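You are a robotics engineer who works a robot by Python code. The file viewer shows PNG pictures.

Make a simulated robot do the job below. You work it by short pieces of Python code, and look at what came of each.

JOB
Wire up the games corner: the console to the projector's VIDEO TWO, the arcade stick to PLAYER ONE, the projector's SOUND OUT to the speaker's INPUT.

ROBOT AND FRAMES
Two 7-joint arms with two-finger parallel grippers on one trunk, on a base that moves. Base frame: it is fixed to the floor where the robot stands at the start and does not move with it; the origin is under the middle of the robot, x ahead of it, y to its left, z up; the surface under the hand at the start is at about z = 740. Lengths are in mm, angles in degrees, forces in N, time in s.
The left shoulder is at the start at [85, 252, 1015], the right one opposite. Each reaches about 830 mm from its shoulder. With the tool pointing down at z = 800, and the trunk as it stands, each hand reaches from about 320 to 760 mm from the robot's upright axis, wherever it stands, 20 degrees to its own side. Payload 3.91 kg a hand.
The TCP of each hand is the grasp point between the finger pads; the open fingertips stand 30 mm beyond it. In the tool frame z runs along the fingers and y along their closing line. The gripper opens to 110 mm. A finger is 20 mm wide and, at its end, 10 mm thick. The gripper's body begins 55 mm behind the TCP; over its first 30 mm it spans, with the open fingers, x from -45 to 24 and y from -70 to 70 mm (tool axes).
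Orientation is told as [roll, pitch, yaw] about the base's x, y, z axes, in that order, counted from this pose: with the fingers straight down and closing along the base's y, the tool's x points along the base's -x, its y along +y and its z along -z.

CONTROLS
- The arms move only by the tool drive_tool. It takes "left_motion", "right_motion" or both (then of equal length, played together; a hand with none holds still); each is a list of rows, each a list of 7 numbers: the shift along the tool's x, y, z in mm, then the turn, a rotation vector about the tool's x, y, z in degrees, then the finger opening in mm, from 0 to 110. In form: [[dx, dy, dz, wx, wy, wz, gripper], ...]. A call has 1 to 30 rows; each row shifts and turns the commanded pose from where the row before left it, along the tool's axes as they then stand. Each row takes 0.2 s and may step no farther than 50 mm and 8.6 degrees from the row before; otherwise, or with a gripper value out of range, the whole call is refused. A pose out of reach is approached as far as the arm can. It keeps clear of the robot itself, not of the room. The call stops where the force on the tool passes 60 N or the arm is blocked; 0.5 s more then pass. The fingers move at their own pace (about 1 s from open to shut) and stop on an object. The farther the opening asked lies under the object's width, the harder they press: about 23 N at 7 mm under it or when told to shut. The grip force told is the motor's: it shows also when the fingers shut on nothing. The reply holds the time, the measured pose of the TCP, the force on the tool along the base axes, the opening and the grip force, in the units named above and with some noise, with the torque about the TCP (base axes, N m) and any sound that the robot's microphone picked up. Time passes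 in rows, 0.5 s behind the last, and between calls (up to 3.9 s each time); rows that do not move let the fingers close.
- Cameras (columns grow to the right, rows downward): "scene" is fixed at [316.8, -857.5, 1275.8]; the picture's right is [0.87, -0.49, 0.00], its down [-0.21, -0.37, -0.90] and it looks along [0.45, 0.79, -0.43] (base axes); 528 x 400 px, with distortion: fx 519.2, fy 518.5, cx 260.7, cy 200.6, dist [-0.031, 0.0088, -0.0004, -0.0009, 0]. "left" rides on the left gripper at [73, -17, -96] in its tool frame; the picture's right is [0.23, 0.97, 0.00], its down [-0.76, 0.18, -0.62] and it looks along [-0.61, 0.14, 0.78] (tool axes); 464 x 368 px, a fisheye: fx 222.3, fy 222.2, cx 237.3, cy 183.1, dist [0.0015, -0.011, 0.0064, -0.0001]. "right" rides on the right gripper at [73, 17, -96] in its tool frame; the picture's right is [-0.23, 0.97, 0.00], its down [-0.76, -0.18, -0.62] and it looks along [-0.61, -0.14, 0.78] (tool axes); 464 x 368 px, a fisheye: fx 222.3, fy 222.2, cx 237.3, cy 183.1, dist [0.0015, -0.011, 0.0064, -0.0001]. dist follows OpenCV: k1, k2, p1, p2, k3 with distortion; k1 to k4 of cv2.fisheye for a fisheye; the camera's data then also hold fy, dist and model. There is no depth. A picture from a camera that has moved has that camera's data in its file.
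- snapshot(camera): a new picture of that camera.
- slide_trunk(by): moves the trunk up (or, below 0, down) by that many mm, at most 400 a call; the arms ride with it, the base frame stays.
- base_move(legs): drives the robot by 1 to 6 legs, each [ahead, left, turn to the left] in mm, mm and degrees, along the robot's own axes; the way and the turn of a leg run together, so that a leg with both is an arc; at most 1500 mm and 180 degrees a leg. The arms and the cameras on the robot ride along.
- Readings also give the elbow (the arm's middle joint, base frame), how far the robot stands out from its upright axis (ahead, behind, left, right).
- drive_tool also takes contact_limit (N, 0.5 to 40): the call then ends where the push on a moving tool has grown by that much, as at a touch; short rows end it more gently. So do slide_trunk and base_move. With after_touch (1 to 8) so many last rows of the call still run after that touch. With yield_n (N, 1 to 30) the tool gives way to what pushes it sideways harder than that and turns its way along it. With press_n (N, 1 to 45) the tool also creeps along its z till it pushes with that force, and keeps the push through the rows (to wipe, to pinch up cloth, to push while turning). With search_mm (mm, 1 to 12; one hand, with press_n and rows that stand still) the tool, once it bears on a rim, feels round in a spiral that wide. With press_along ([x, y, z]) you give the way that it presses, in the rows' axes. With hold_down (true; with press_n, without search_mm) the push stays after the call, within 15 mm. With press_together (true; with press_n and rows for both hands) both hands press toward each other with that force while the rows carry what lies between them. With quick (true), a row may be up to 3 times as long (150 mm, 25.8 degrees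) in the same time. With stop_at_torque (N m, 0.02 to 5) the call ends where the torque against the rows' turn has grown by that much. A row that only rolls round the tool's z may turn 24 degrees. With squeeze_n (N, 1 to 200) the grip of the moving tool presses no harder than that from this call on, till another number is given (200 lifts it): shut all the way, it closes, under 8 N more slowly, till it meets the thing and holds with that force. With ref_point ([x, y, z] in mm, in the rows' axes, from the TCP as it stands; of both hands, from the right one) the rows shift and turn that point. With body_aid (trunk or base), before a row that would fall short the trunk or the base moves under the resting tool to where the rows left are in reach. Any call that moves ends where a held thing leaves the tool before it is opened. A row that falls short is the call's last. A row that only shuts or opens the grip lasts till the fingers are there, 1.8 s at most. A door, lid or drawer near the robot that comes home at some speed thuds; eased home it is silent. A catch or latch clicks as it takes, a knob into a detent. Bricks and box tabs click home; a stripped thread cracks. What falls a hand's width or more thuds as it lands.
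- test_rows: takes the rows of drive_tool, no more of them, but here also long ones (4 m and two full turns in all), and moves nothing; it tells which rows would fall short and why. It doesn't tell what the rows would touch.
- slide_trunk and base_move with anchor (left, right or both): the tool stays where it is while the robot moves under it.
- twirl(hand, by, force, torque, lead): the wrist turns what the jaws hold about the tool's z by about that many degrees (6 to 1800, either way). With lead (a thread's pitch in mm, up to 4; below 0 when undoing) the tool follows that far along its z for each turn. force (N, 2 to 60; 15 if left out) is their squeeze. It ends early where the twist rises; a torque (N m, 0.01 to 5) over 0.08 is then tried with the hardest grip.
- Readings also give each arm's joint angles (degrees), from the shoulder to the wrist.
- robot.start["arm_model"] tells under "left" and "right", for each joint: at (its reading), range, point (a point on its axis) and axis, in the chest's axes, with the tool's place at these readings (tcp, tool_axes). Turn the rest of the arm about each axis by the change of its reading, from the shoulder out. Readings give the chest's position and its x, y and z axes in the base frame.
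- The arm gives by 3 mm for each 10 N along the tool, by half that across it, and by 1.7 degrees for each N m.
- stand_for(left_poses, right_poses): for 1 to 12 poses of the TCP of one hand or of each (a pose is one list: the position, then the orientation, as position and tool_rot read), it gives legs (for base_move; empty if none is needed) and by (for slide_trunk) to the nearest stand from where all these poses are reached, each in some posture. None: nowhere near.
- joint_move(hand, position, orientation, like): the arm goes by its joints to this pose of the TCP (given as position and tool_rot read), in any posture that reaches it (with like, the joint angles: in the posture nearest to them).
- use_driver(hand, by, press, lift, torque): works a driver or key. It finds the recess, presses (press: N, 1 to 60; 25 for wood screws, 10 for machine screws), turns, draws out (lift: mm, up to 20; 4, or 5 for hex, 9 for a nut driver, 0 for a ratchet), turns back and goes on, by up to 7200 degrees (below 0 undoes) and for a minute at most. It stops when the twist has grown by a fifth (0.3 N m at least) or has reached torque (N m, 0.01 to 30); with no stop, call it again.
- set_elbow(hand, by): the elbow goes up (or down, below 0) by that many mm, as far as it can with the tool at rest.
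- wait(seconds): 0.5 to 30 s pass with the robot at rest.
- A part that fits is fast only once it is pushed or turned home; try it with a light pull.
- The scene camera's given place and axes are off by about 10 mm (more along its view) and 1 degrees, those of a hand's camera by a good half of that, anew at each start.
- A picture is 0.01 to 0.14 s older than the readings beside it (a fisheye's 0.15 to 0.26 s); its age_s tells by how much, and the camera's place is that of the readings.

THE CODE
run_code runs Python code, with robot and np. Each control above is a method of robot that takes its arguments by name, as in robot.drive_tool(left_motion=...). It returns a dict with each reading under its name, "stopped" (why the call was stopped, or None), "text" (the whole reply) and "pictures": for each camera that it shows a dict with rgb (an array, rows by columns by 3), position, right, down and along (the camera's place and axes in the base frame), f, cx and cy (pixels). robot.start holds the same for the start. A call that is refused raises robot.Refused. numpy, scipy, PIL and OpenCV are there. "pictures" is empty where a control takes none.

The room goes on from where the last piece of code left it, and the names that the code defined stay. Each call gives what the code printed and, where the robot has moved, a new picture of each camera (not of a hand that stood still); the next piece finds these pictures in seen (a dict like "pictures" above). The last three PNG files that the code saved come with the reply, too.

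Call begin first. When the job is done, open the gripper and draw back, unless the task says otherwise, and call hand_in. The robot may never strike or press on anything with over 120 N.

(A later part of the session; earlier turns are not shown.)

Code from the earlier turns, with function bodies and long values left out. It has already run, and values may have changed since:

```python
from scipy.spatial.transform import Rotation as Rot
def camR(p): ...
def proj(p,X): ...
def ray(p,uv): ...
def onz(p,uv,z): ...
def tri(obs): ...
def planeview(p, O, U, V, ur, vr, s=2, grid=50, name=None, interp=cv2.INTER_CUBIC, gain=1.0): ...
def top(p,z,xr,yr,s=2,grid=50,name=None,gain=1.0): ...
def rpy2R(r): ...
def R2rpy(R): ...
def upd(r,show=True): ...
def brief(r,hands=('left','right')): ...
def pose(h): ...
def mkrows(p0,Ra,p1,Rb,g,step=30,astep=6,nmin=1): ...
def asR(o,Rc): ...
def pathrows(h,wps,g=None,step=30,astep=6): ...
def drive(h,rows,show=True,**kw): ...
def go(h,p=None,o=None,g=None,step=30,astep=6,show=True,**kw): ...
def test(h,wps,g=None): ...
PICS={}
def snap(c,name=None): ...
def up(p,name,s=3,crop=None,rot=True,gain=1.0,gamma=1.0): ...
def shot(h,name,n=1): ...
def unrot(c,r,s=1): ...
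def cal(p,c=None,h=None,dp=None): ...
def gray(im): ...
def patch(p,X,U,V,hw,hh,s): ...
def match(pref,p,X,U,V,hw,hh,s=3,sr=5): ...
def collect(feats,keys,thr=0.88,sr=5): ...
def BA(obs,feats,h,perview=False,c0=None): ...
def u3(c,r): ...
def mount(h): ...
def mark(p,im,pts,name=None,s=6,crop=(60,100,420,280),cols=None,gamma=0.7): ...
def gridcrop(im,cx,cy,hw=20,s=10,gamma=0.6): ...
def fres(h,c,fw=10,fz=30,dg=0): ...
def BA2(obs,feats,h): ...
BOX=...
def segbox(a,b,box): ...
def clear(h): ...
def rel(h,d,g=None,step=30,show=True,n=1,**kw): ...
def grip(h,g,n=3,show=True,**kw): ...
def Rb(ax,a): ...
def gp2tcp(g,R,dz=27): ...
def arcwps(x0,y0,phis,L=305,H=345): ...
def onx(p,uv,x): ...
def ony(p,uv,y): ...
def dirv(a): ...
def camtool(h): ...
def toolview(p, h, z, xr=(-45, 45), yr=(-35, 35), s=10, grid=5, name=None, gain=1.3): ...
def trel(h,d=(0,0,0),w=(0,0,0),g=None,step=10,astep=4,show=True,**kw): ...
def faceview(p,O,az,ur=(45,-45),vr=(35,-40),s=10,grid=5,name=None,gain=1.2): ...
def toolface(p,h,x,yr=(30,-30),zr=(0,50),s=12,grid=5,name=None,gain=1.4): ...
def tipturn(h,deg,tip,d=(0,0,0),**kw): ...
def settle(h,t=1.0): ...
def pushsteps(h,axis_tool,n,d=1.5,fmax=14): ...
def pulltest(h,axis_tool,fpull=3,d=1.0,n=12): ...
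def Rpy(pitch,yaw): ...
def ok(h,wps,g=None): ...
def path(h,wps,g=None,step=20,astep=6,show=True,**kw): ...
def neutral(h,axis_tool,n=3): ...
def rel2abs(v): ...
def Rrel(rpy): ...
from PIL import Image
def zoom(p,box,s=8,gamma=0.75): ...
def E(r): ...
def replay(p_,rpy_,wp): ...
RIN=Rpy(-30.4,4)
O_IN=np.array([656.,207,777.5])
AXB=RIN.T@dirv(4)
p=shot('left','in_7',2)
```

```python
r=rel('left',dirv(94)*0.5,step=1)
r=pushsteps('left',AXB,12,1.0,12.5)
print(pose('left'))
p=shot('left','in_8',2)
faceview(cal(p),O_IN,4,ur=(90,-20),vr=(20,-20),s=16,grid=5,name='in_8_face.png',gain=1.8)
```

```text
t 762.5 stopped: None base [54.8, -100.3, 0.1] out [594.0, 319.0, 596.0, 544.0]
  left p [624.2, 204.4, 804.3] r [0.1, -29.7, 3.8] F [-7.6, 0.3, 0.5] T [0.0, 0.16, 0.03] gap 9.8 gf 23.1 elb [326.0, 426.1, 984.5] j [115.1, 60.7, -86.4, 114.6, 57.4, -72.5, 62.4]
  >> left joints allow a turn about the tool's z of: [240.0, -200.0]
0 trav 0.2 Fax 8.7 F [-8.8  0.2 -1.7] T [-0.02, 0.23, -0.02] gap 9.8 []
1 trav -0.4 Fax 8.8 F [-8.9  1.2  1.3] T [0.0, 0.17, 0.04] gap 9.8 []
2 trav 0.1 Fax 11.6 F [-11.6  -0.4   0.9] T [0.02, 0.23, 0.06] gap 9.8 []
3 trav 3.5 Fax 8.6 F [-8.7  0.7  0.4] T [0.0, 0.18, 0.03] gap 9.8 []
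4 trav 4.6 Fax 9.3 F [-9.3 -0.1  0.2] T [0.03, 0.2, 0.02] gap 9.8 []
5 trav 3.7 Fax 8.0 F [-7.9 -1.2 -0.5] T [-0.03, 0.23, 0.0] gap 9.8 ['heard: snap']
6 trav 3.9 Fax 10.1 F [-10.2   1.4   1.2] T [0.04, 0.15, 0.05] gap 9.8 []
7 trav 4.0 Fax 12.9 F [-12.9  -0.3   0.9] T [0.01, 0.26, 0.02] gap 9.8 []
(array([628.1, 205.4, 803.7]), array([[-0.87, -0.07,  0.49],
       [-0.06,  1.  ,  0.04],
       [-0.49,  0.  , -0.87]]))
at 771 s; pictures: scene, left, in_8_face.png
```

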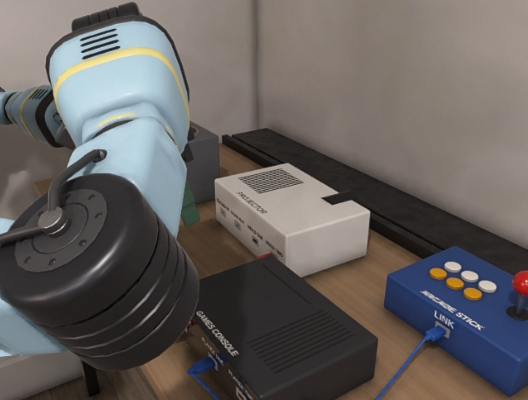

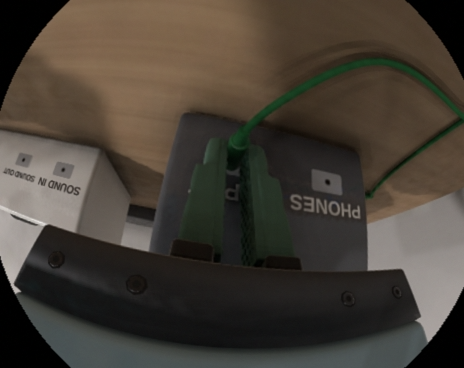

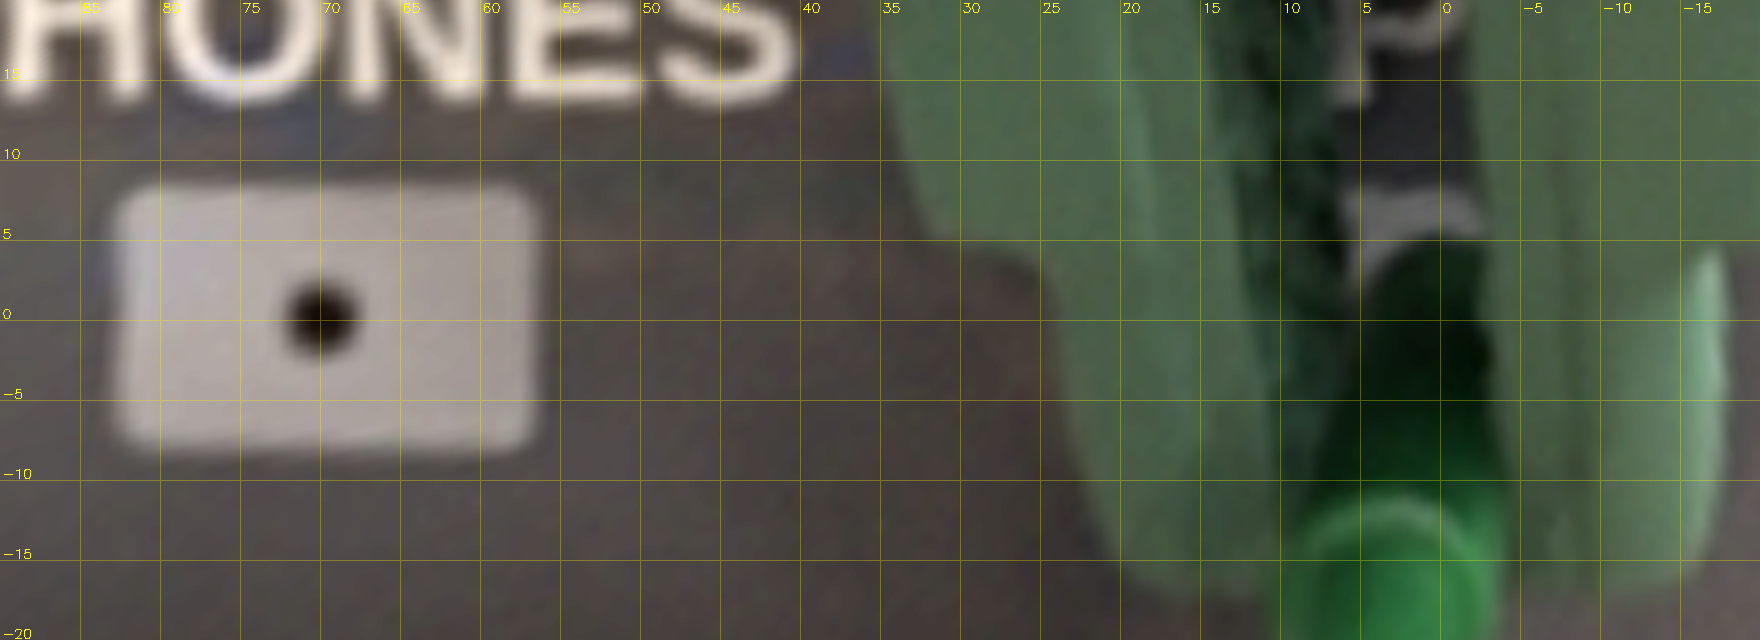

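```python
r=pulltest('left',AXB,2.5,1.0,12)
neutral('left',AXB)
print(pose('left')[0])
```

```text
0 trav -0.1 Fax 11.8 F [-11.8  -0.3   3.7] []
1 trav -0.1 Fax 6.8 F [-6.8  0.   0.5] []
2 trav -0.2 Fax 5.4 F [-5.5  1.   0.1] []
3 trav -0.2 Fax 4.7 F [-4.7  0.   0.4] []
4 trav -0.3 Fax -0.1 F [0.1 0.5 1.4] []
5 trav -0.4 Fax -3.8 F [3.8 0.8 2.4] []
axial -4.231783069328012e-17
[627.7 205.5 803.2]
at 780 s; pictures: scene
```

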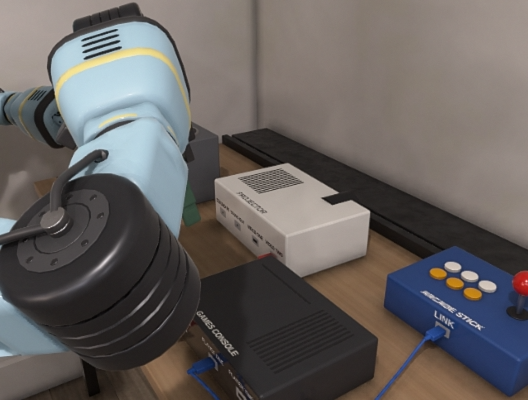

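```python
grip('left',26,3)
r=trel('left',[0,0,-45],step=8)
settle('left',0.8)
p=shot('left','in_seat',2)
up(p,'in_seat_up.png',3,gamma=0.8)
r=path('left',[([520,300,930],[0,-10,0])],g=80,step=20)
settle('left',1.0); clear('left')
p=shot('left','g_b',2)
up(p,'g_b_up.png',3,gamma=0.8)
top(cal(p),743,(400,800),(120,560),s=3,grid=50,name='g_b_top.png',gain=1.7)
```

```text
t 780.5 stopped: None base [54.8, -100.3, 0.1] out [600.0, 319.0, 595.0, 544.0]
  left p [629.3, 205.2, 801.7] r [0.0, -30.4, 3.8] F [-0.7, 0.6, -0.1] T [-0.04, 0.0, -0.04] gap 25.8 gf 0.1 elb [329.3, 430.5, 981.2] j [114.5, 60.4, -86.1, 113.9, 56.7, -71.9, 62.3]
  >> left joints allow a turn about the tool's z of: [240.0, -200.0]
t 782.1 stopped: None base [54.8, -100.3, 0.1] out [577.0, 319.0, 604.0, 544.0]
  left p [605.7, 204.5, 840.5] r [0.0, -30.5, 3.8] F [0.4, -0.5, 0.0] T [0.01, 0.02, 0.04] gap 25.8 gf 0.0 elb [314.7, 434.8, 993.7] j [117.5, 63.1, -83.1, 119.7, 60.5, -77.2, 62.8]
  >> left joints allow a turn about the tool's z of: [240.0, -110.0]
t 782.9 stopped: None base [54.8, -100.3, 0.1] out [577.0, 319.0, 604.0, 544.0]
  left p [605.8, 204.6, 840.6] r [0.0, -30.4, 3.8] F [-0.3, -0.3, -1.1] T [-0.01, -0.01, 0.0] gap 25.8 gf 0.0 elb [314.7, 434.8, 993.7] j [117.5, 63.1, -83.1, 119.6, 60.5, -77.2, 62.8]
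t 784.9 stopped: None base [54.8, -100.3, 0.1] out [501.0, 319.0, 638.0, 544.0]
  left p [520.1, 299.0, 932.1] r [-0.3, -9.7, -0.2] F [-1.6, -0.7, 0.3] T [0.01, 0.0, 0.01] gap 80.4 gf 0.1 elb [244.4, 466.8, 1032.4] j [129.8, 76.3, -76.9, 115.5, 92.9, -97.9, 39.0]
  >> left joints allow a turn about the tool's z of: [210.0, -130.0]
t 785.9 stopped: None base [54.8, -100.3, 0.1] out [501.0, 319.0, 638.0, 544.0]
  left p [520.3, 298.8, 931.7] r [-0.2, -9.7, -0.2] F [-0.6, 0.2, -0.5] T [-0.01, 0.0, 0.02] gap 80.4 gf 0.1 elb [244.4, 466.8, 1032.4] j [129.8, 76.3, -76.9, 115.5, 92.7, -97.9, 39.1]
 wrist [ 488.29  299.57 1118.98] elbow [ 244.4  466.8 1032.4] cam [ 432.1   282.44 1014.09] forearm dist {'speaker': 260, 'projector': 434, 'console': 591, 'stick': 803, 'card': 1035} chest [123.4, -99.1, 1027.4]
at 786 s; pictures: scene, left, in_seat_up.png, g_b_up.png, g_b_top.png
```

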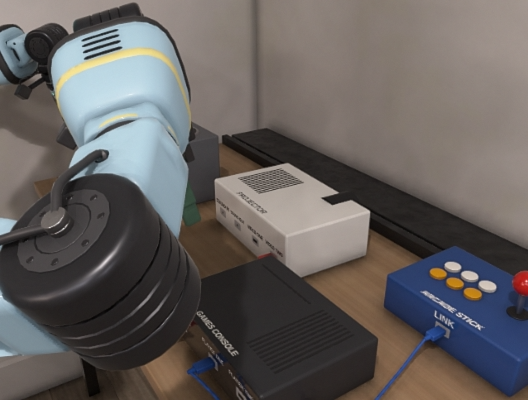

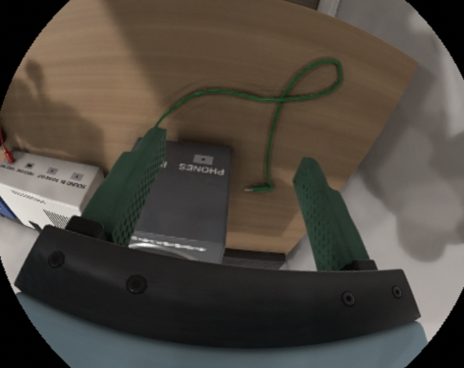

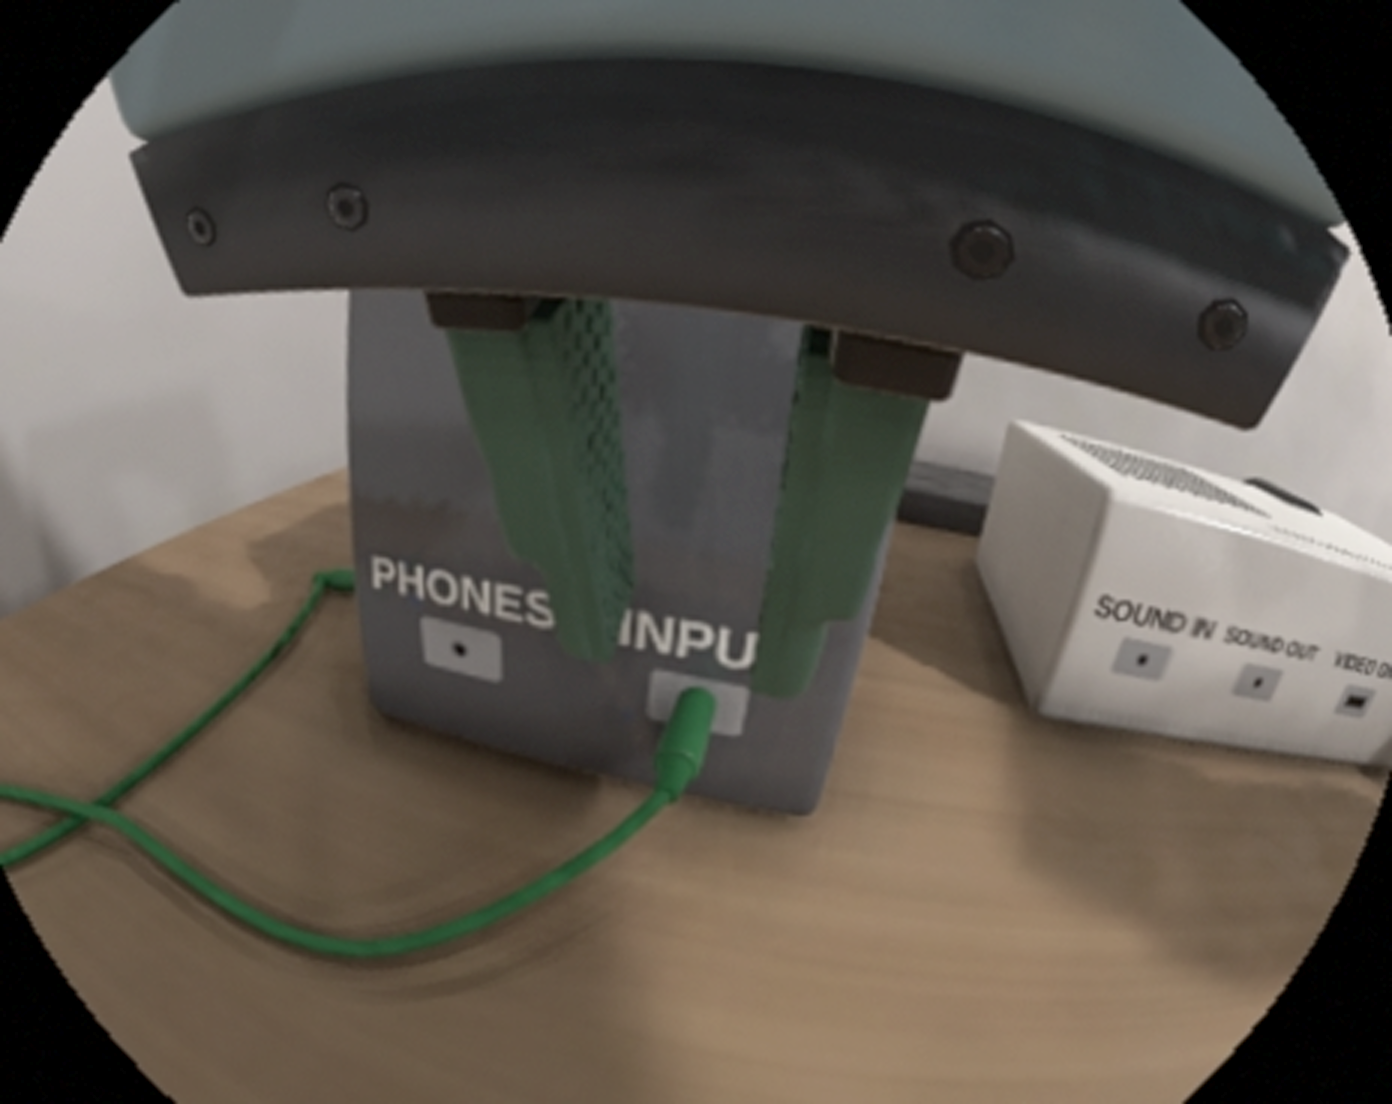

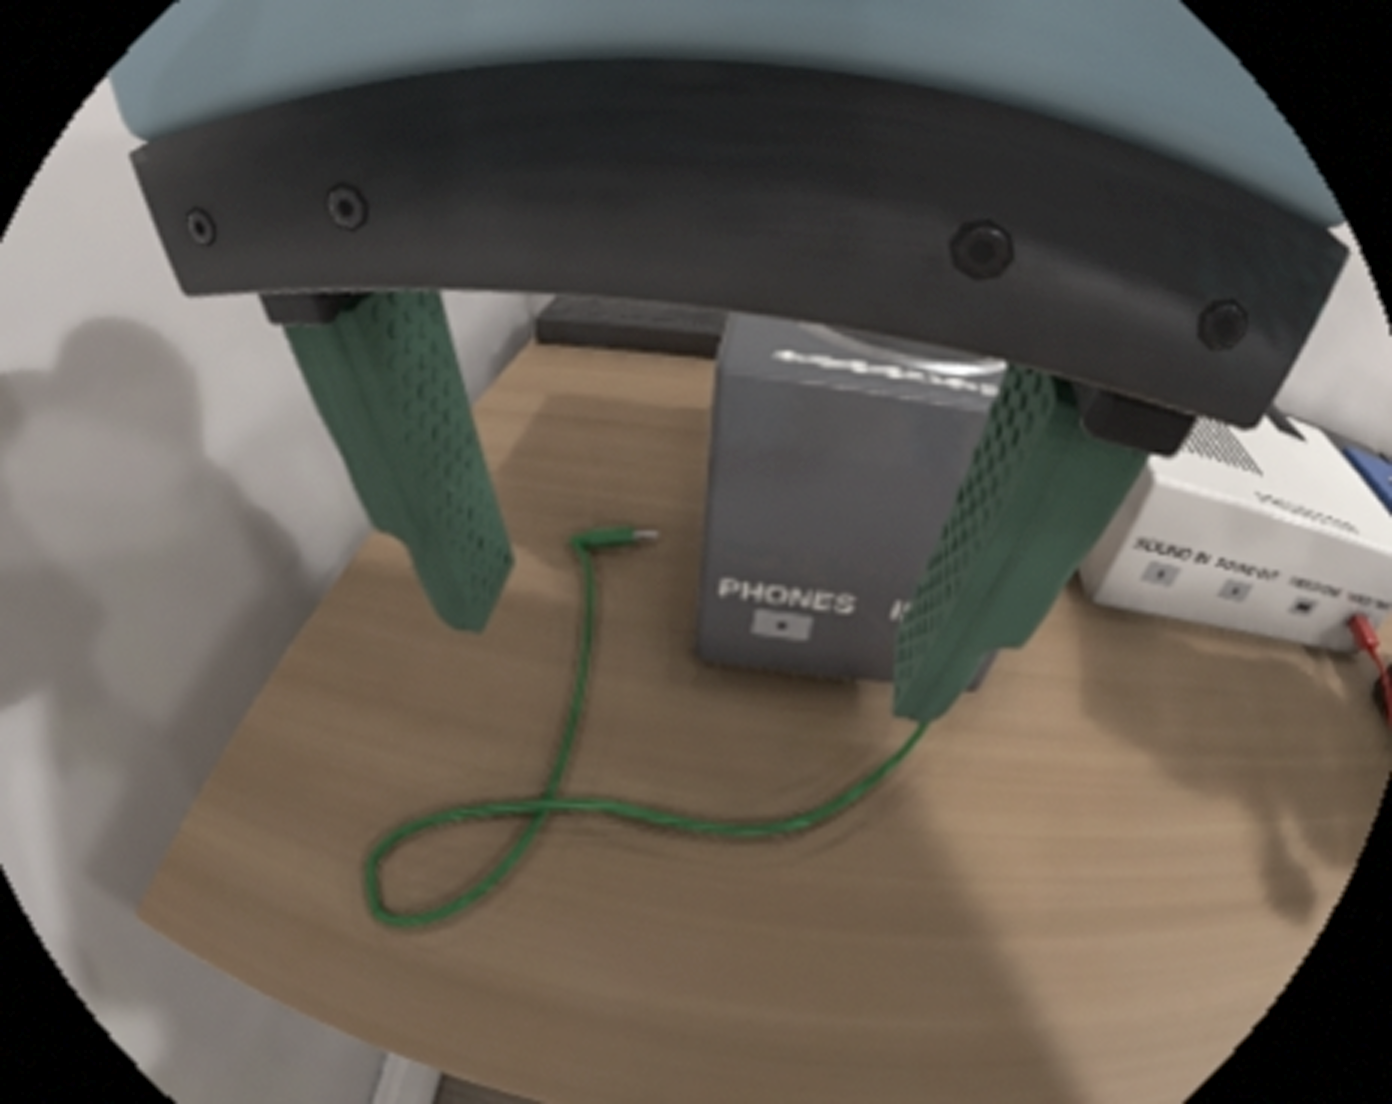

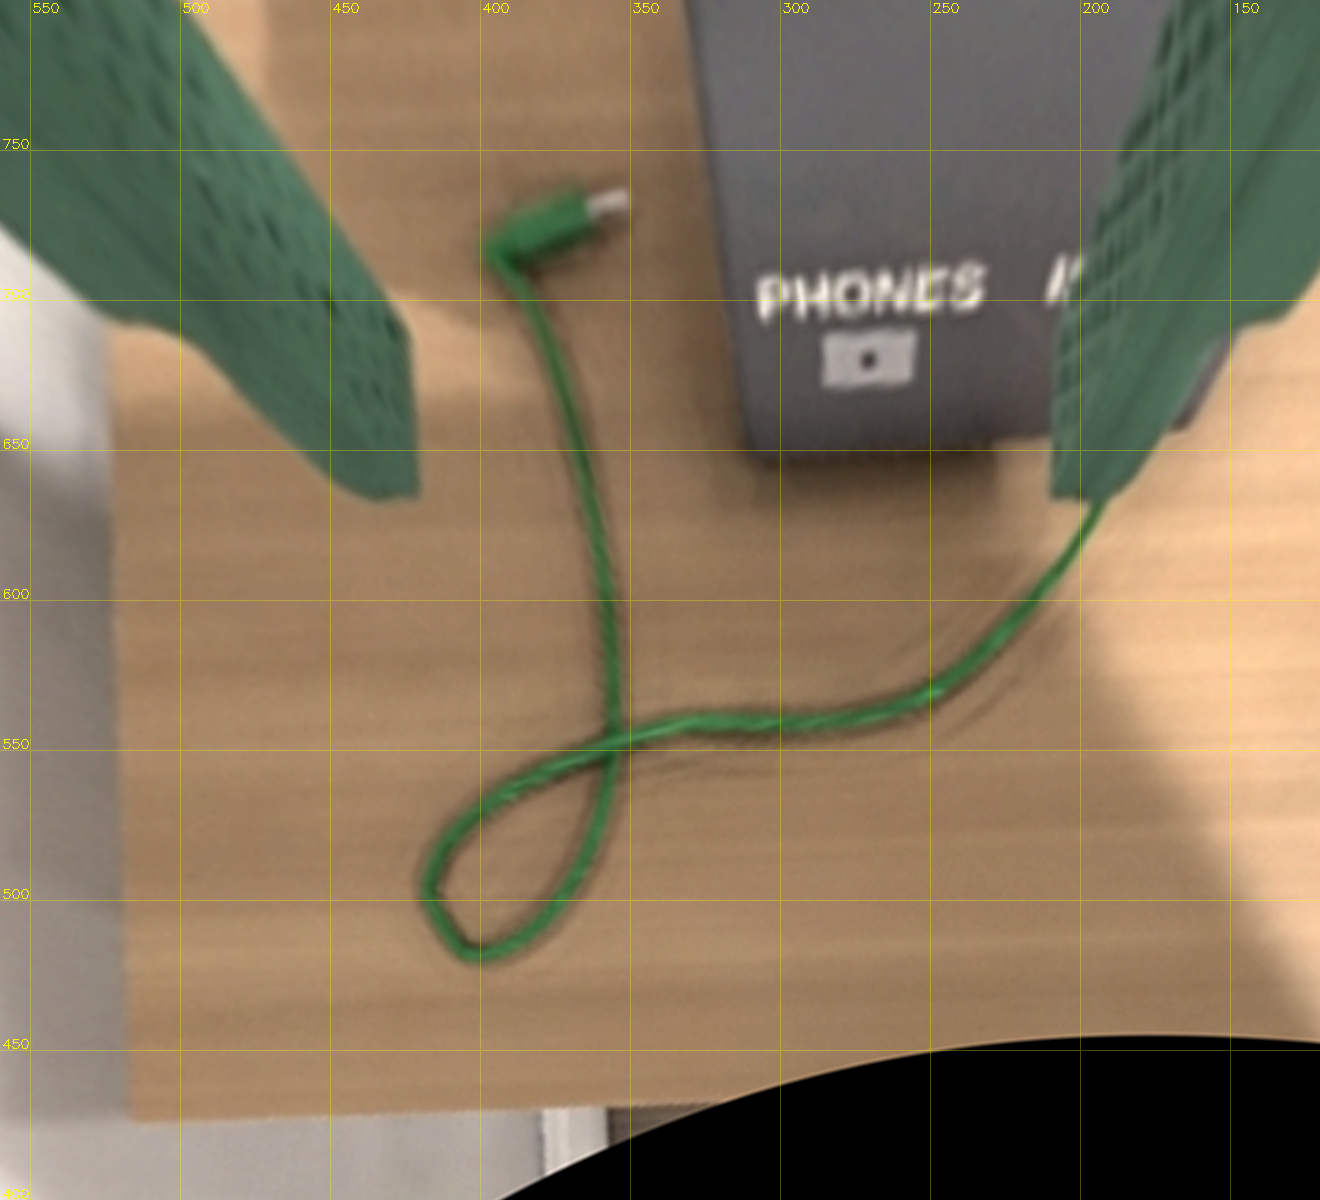

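```python
def sweep(h,wp,extra=()):
    p_,R_=pose(h); rows=pathrows(h,wp,None,15,5); best={}
    pts=[(-45,-70,-55),(-45,70,-55),(-45,-70,-85),(-45,70,-85),(24,-70,-55),(24,70,-55),(-55,-75,-140),(-55,75,-140),(-10,-20,30),(-10,20,30),(100,-17,-96),(100,-45,-96),(100,10,-96)]+list(extra)
    ymax=-1e9
    for row in rows:
        p_=p_+R_@np.array(row[:3]); R_=R_@Rot.from_rotvec(np.radians(row[3:6])).as_matrix()
        for v in pts:
            X=p_+R_@np.array(v,float); ymax=max(ymax,X[1])
            for k,(lo,hi) in BOX.items():
                d=np.linalg.norm(np.maximum(0,np.maximum(np.array(lo)-X,X-np.array(hi))))
                if d<best.get(k,(1e9,))[0]: best[k]=(round(d),v,p_.round(0))
    print('ymax',round(ymax),{k:v for k,v in best.items() if v[0]<80})
RA=Rpy(-30,-68)
tA=np.array([728,381,771.])-dirv(-68)*12
print(tA)
wpA=[([600,385,900],Rpy(-22,-35)),(tA+[-15,0,70],RA),(tA+[0,0,25],RA),(tA,RA)]
print(ok('left',wpA)); sweep('left',wpA)
print(test('left',wpA))
```

```text
[723.5  392.13 771.  ]
True
ymax 521 {'speaker': (29, (-45, -70, -55), array([696., 391., 848.]))}
every row is in reach
{'stopped': None, 'text': 'every row is in reach', 'every row is in reach': '', 'pictures': {}}
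at 786 s; pictures: scene
```

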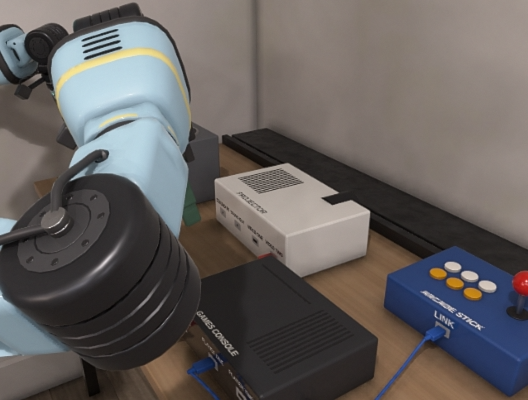

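```python
r=path('left',wpA[:1],g=22,step=15); clear('left')
r=path('left',wpA[1:2],step=12,astep=4,contact_limit=8); clear('left')
settle('left',1.0)
p=shot('left','gA_1',2)
up(p,'gA_1_up.png',3,gamma=0.8)
top(cal(p),745,(690,770),(335,425),s=11,grid=10,name='gA_1_top.png',gain=1.8)
```

```text
t 788.0 stopped: None base [54.8, -100.3, 0.1] out [580.0, 319.0, 630.0, 543.0]
  left p [600.6, 386.9, 900.1] r [0.1, -22.0, -34.8] F [0.0, 0.3, -0.1] T [-0.04, 0.03, -0.02] gap 21.8 gf 0.1 elb [242.4, 472.6, 1014.9] j [121.5, 77.0, -75.4, 91.2, 97.1, -80.7, -20.6]
  >> left joints allow a turn about the tool's z of: [150.0, -190.0]
 wrist [ 541.97  427.25 1076.26] elbow [ 242.4  472.6 1014.9] cam [505.7  431.95 961.74] forearm dist {'speaker': 221, 'projector': 464, 'console': 685, 'stick': 876, 'card': 1138} chest [123.5, -99.0, 1027.4]
t 793.5 stopped: None base [54.8, -100.3, 0.1] out [703.0, 319.0, 635.0, 544.0]
  left p [708.4, 391.5, 840.9] r [0.2, -29.9, -67.9] F [-0.4, -0.3, -0.1] T [0.0, -0.02, 0.01] gap 21.8 gf 0.0 elb [380.7, 384.2, 994.7] j [118.3, 49.1, -74.6, 37.8, 108.5, -87.5, -80.0]
  >> left joints allow a turn about the tool's z of: [90.0, -250.0]
 wrist [ 672.15  479.   1005.61] elbow [380.7 384.2 994.7] cam [650.54 487.92 887.68] forearm dist {'speaker': 168, 'projector': 432, 'console': 633, 'stick': 864, 'card': 1142} chest [123.4, -99.1, 1027.6]
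t 794.5 stopped: None base [54.8, -100.3, 0.1] out [703.0, 319.0, 635.0, 544.0]
  left p [708.6, 391.2, 840.8] r [0.2, -29.8, -67.9] F [-0.7, -0.2, -0.3] T [0.04, 0.0, 0.01] gap 21.8 gf 0.0 elb [380.7, 384.2, 994.7] j [118.3, 49.1, -74.6, 37.8, 108.4, -87.5, -79.9]
at 794 s; pictures: scene, left, gA_1_up.png, gA_1_top.png
```

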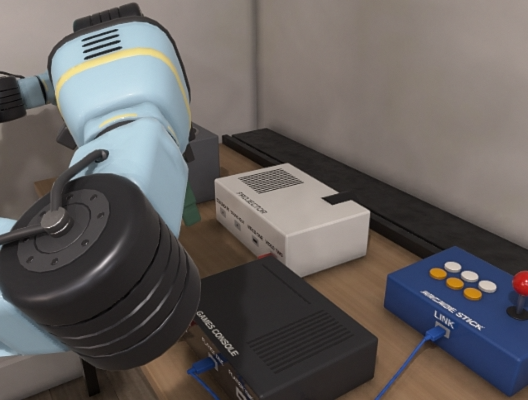

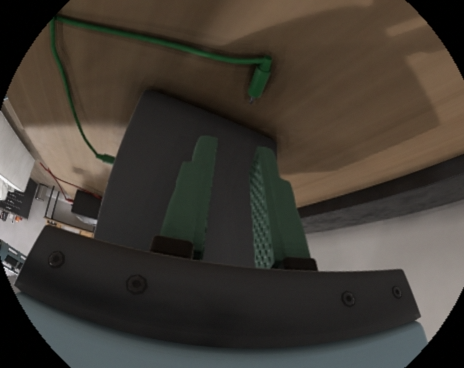

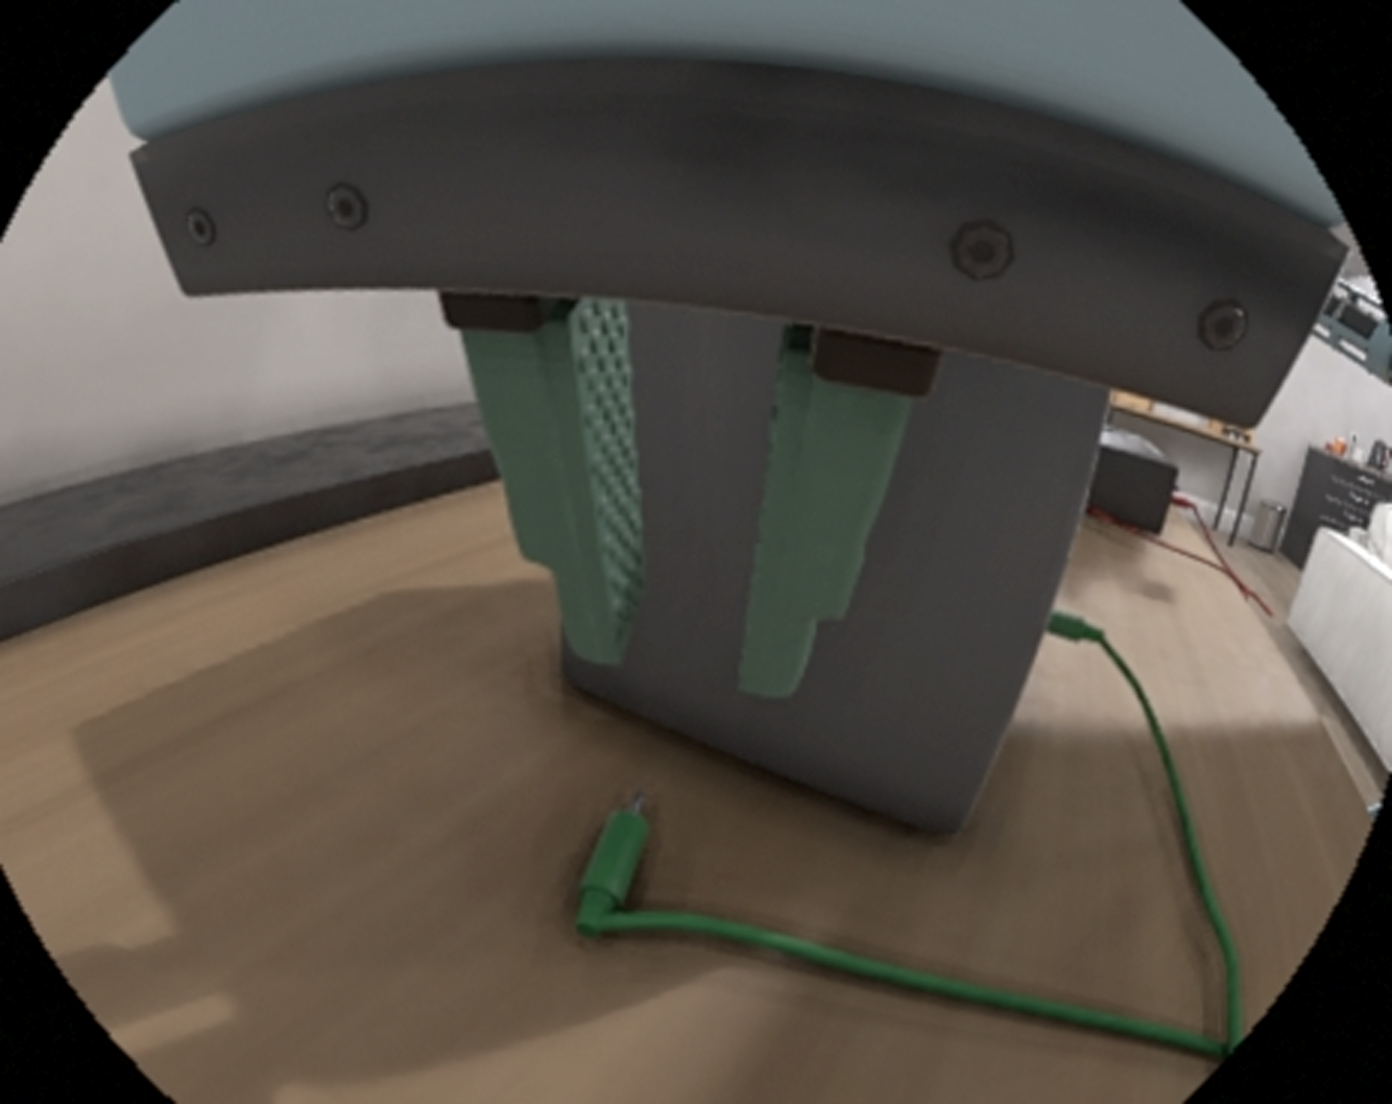

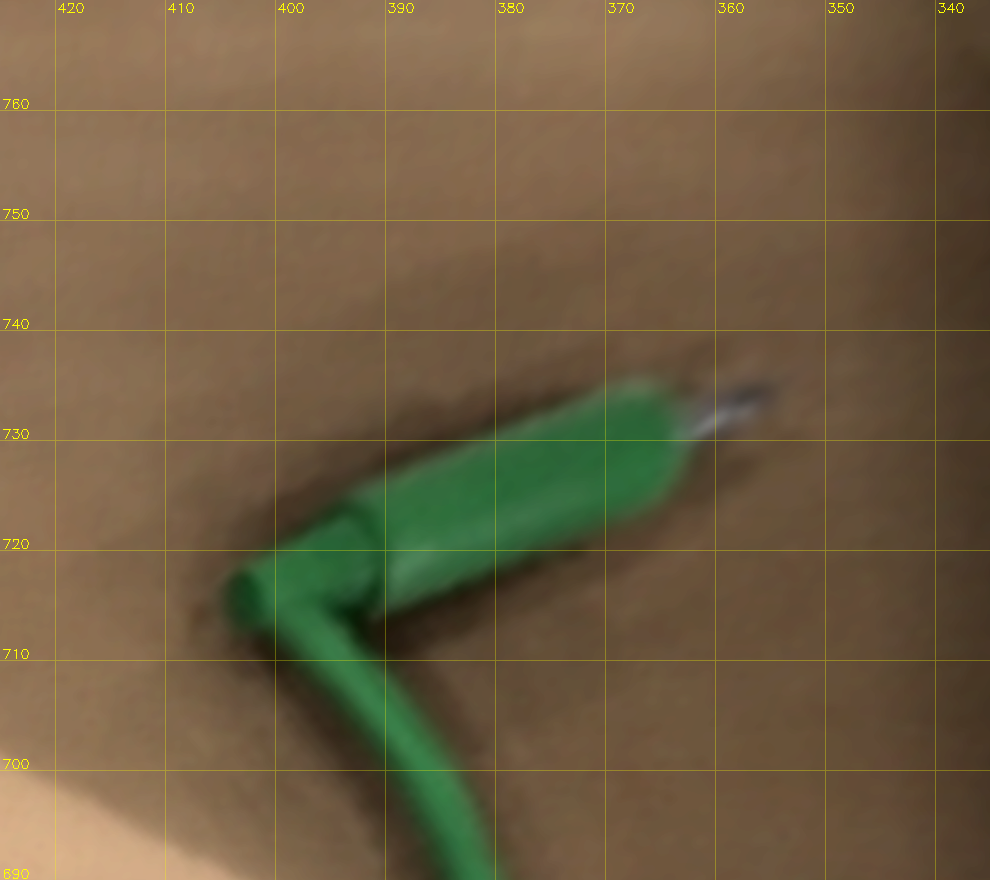

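```python
RA=Rpy(-30.2,-68.7)
r=path('left',[([722.3,392.4,791],RA)],g=18,step=8,astep=3,contact_limit=6)
settle('left',0.8); clear('left')
p=shot('left','gA_2',2)
top(cal(p),745,(690,760),(340,420),s=12,grid=10,name='gA_2_top.png',gain=1.8)
```

```text
t 797.0 stopped: None base [54.9, -100.3, 0.1] out [717.0, 319.0, 643.0, 543.0]
  left p [721.4, 392.0, 790.6] r [-0.3, -30.4, -68.8] F [0.1, -0.3, 0.3] T [-0.01, 0.03, 0.01] gap 17.9 gf 0.1 elb [421.8, 329.9, 982.3] j [116.7, 36.5, -73.4, 12.3, 107.4, -88.6, -95.0]
  >> left joints allow a turn about the tool's z of: [80.0, -270.0]
t 797.8 stopped: None base [54.8, -100.3, 0.1] out [717.0, 319.0, 643.0, 544.0]
  left p [721.7, 391.6, 790.5] r [-0.3, -30.4, -68.7] F [0.0, -0.5, 0.8] T [0.04, 0.0, 0.01] gap 17.9 gf 0.0 elb [421.8, 329.9, 982.3] j [116.7, 36.5, -73.4, 12.4, 107.5, -88.6, -94.9]
 wrist [687.7  481.54 954.38] elbow [421.8 329.9 982.3] cam [665.8  489.57 836.44] forearm dist {'speaker': 129, 'projector': 396, 'console': 571, 'stick': 819, 'card': 1080} chest [123.4, -99.1, 1027.6]
at 798 s; pictures: scene, left, gA_2_top.png
```

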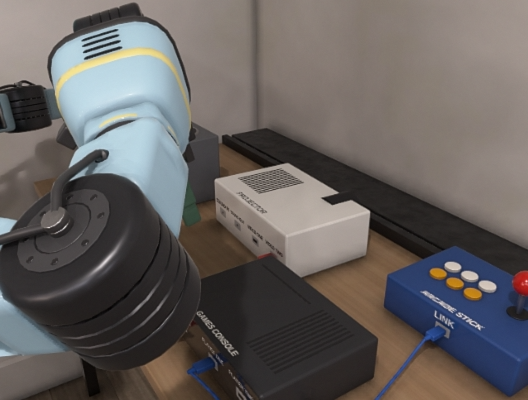

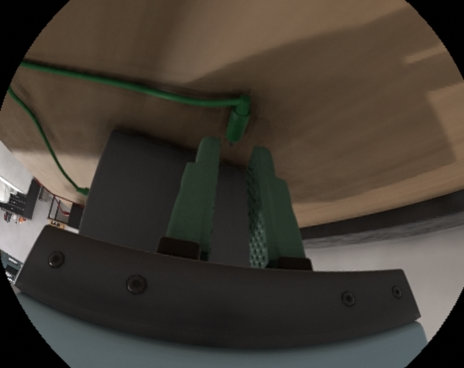

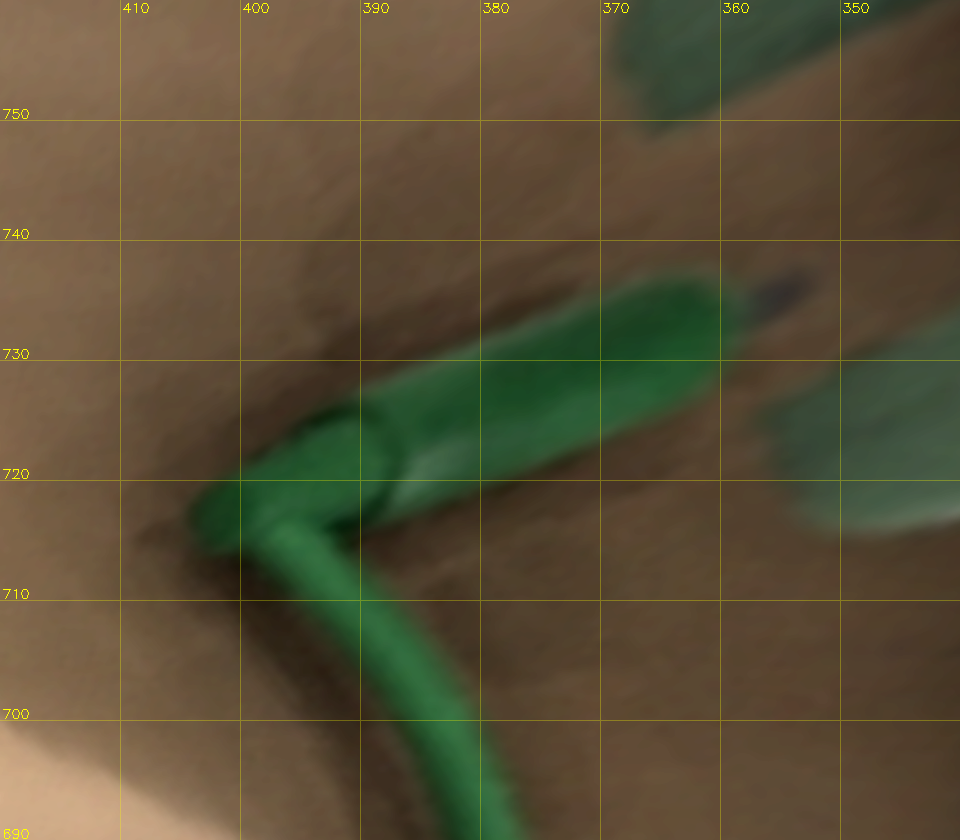

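```python
r=rel('left',[0,0,15],step=5)
r=robot.base_move(legs=[[70,0,0]],anchor='left'); upd(r)
settle('left',0.8); clear('left')
r=path('left',[([723,391.5,791],RA)],g=18,step=6,astep=3,contact_limit=6)
settle('left',0.8); clear('left')
p=shot('left','gA_3',2)
top(cal(p),745,(690,760),(340,420),s=12,grid=10,name='gA_3_top.png',gain=1.8)
```

```text
t 798.8 stopped: None base [54.8, -100.3, 0.1] out [718.0, 319.0, 644.0, 543.0]
  left p [722.4, 393.6, 806.0] r [-0.3, -30.4, -68.7] F [-0.3, 0.0, -0.6] T [0.0, 0.01, 0.0] gap 17.9 gf 0.1 elb [417.9, 334.8, 987.2] j [118.4, 38.3, -76.9, 15.7, 110.2, -88.9, -92.8]
  >> left joints allow a turn about the tool's z of: [80.0, -270.0]
t 800.7 stopped: None base [123.2, -94.4, 0.0] out [648.0, 319.0, 651.0, 543.0]
  left p [722.6, 393.4, 805.1] r [-0.2, -30.4, -68.7] F [0.6, 0.4, 0.3] T [-0.05, 0.03, -0.03] gap 17.9 gf 0.1 elb [382.1, 435.5, 974.8] j [110.2, 62.8, -73.6, 60.5, 111.8, -80.7, -74.6]
  right p [592.8, -296.6, 1011.2] r [-0.2, -15.1, 0.2] F [0.3, 0.2, 0.4] T [0.02, 0.0, 0.01] gap 60.0 gf 0.0 elb [445.1, -572.2, 1095.2] j [143.1, 46.7, -77.5, 117.9, -81.2, 102.1, -107.9]
t 801.5 stopped: None base [123.0, -94.4, 0.0] out [648.0, 319.0, 651.0, 543.0]
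  left p [722.3, 393.3, 805.1] r [-0.3, -30.4, -68.7] F [0.2, -0.1, -0.5] T [0.02, -0.05, 0.03] gap 17.9 gf 0.0 elb [382.1, 435.5, 974.8] j [110.2, 62.7, -73.6, 60.4, 111.8, -80.8, -74.7]
 wrist [688.3  483.24 968.98] elbow [382.1 435.5 974.8] cam [666.4  491.27 851.04] forearm dist {'speaker': 163, 'projector': 426, 'console': 675, 'stick': 863, 'card': 1163} chest [194.4, -98.3, 1024.2]
t 802.5 stopped: None base [123.0, -94.4, 0.0] out [648.0, 319.0, 649.0, 543.0]
  left p [721.6, 391.0, 792.3] r [0.1, -30.0, -69.0] F [-0.1, -0.3, 0.8] T [0.01, 0.04, -0.01] gap 17.9 gf 0.0 elb [383.6, 437.0, 971.8] j [108.5, 62.6, -73.6, 60.7, 111.5, -79.0, -75.1]
  >> left joints allow a turn about the tool's z of: [90.0, -250.0]
t 803.3 stopped: None base [123.0, -94.4, 0.0] out [648.0, 319.0, 649.0, 543.0]
  left p [721.7, 391.1, 792.3] r [0.1, -30.0, -69.0] F [0.0, -0.1, -0.2] T [-0.01, 0.0, 0.0] gap 17.9 gf 0.0 elb [383.6, 437.0, 971.8] j [108.6, 62.6, -73.6, 60.7, 111.5, -79.0, -75.1]
 wrist [687.35 479.67 956.84] elbow [383.6 437.  971.8] cam [665.82 488.77 838.91] forearm dist {'speaker': 158, 'projector': 419, 'console': 674, 'stick': 857, 'card': 1160} chest [193.3, -101.2, 1025.8]
at 803 s; pictures: scene, right, gA_3_top.png
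```

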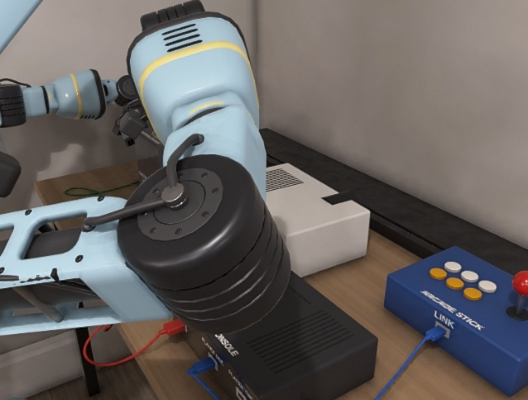

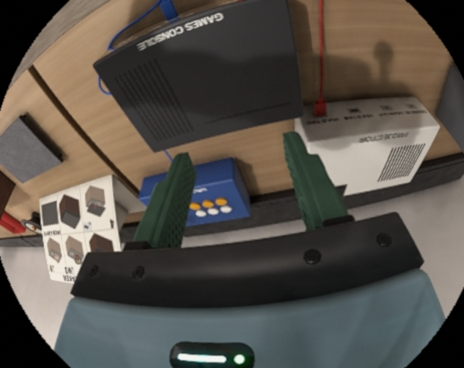

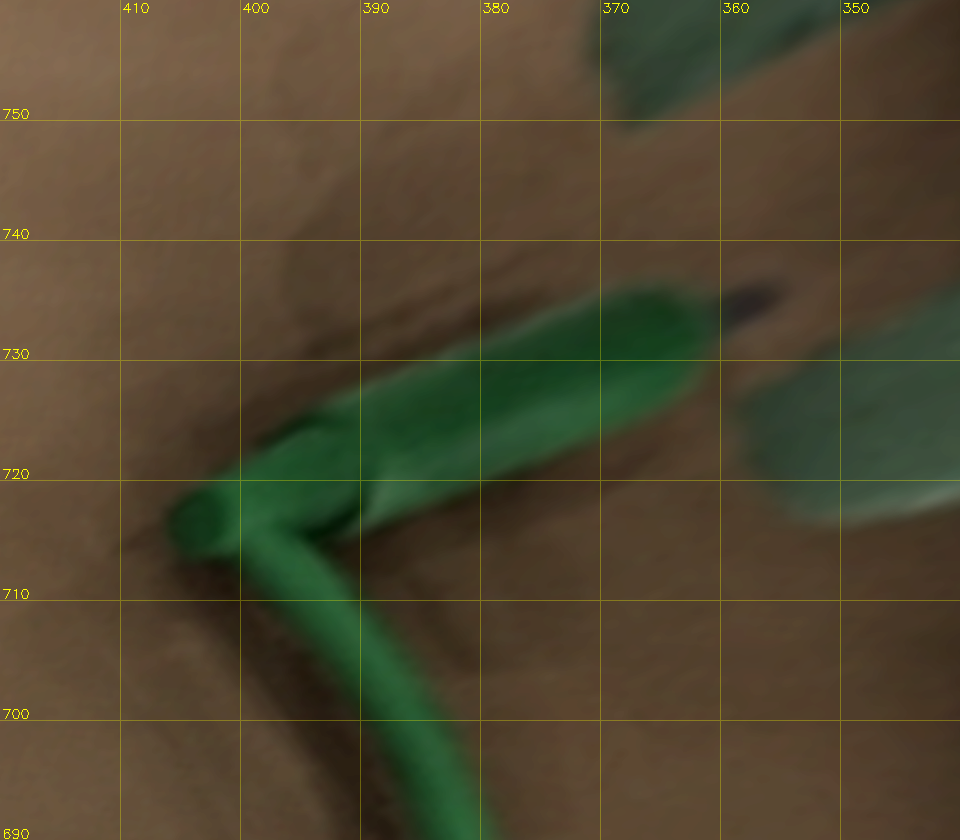

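```python
r=rel('left',[1.1,0.9,-13],step=5)
r=rel('left',[0,0,-13],step=0.8,contact_limit=4)
settle('left',0.6)
p=shot('left','gA_4',2)
Image.fromarray(np.hstack([zoom(PICS['gB_4'],(185,110,285,210)),zoom(PICS['gA_4'],(185,110,285,210))])).save('gA_cmp.png')
```

```text
t 804.4 stopped: None base [123.0, -94.4, 0.0] out [650.0, 319.0, 649.0, 543.0]
  left p [724.6, 391.5, 778.3] r [0.1, -30.1, -68.9] F [-0.6, 0.3, -0.4] T [-0.02, -0.03, 0.0] gap 17.9 gf 0.0 elb [385.8, 431.2, 965.6] j [107.2, 61.8, -73.4, 59.4, 111.6, -78.0, -76.3]
  >> left joints allow a turn about the tool's z of: [90.0, -250.0]
t 807.5 stopped: stopped in row 13 (left hand): the force on the tool changed by as much as was asked; the commanded pose now lies on the row's line, as far along as the tool got base [123.0, -94.4, 0.0] out [649.0, 319.0, 649.0, 543.0]
  left p [724.6, 392.6, 771.3] r [0.0, -29.9, -68.9] F [-0.3, 0.9, 0.3] T [-0.02, -0.02, 0.01] gap 17.9 gf 0.2 elb [388.5, 432.2, 962.1] j [106.2, 61.6, -73.2, 59.1, 111.6, -77.4, -76.9]
  >> left joints allow a turn about the tool's z of: [90.0, -250.0]
  >> stopped in row 13 (left hand): the force on the tool changed by as much as was asked; the commanded pose now lies on the row's line, as far along as the tool got
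t 808.1 stopped: None base [123.0, -94.4, 0.0] out [649.0, 319.0, 649.0, 543.0]
  left p [724.6, 392.6, 771.3] r [0.0, -29.9, -68.9] F [0.5, 0.2, 0.6] T [-0.03, -0.03, 0.0] gap 17.9 gf 0.1 elb [388.5, 432.2, 962.1] j [106.2, 61.6, -73.2, 59.1, 111.6, -77.4, -76.9]
at 808 s; pictures: scene, left, gA_cmp.png
```

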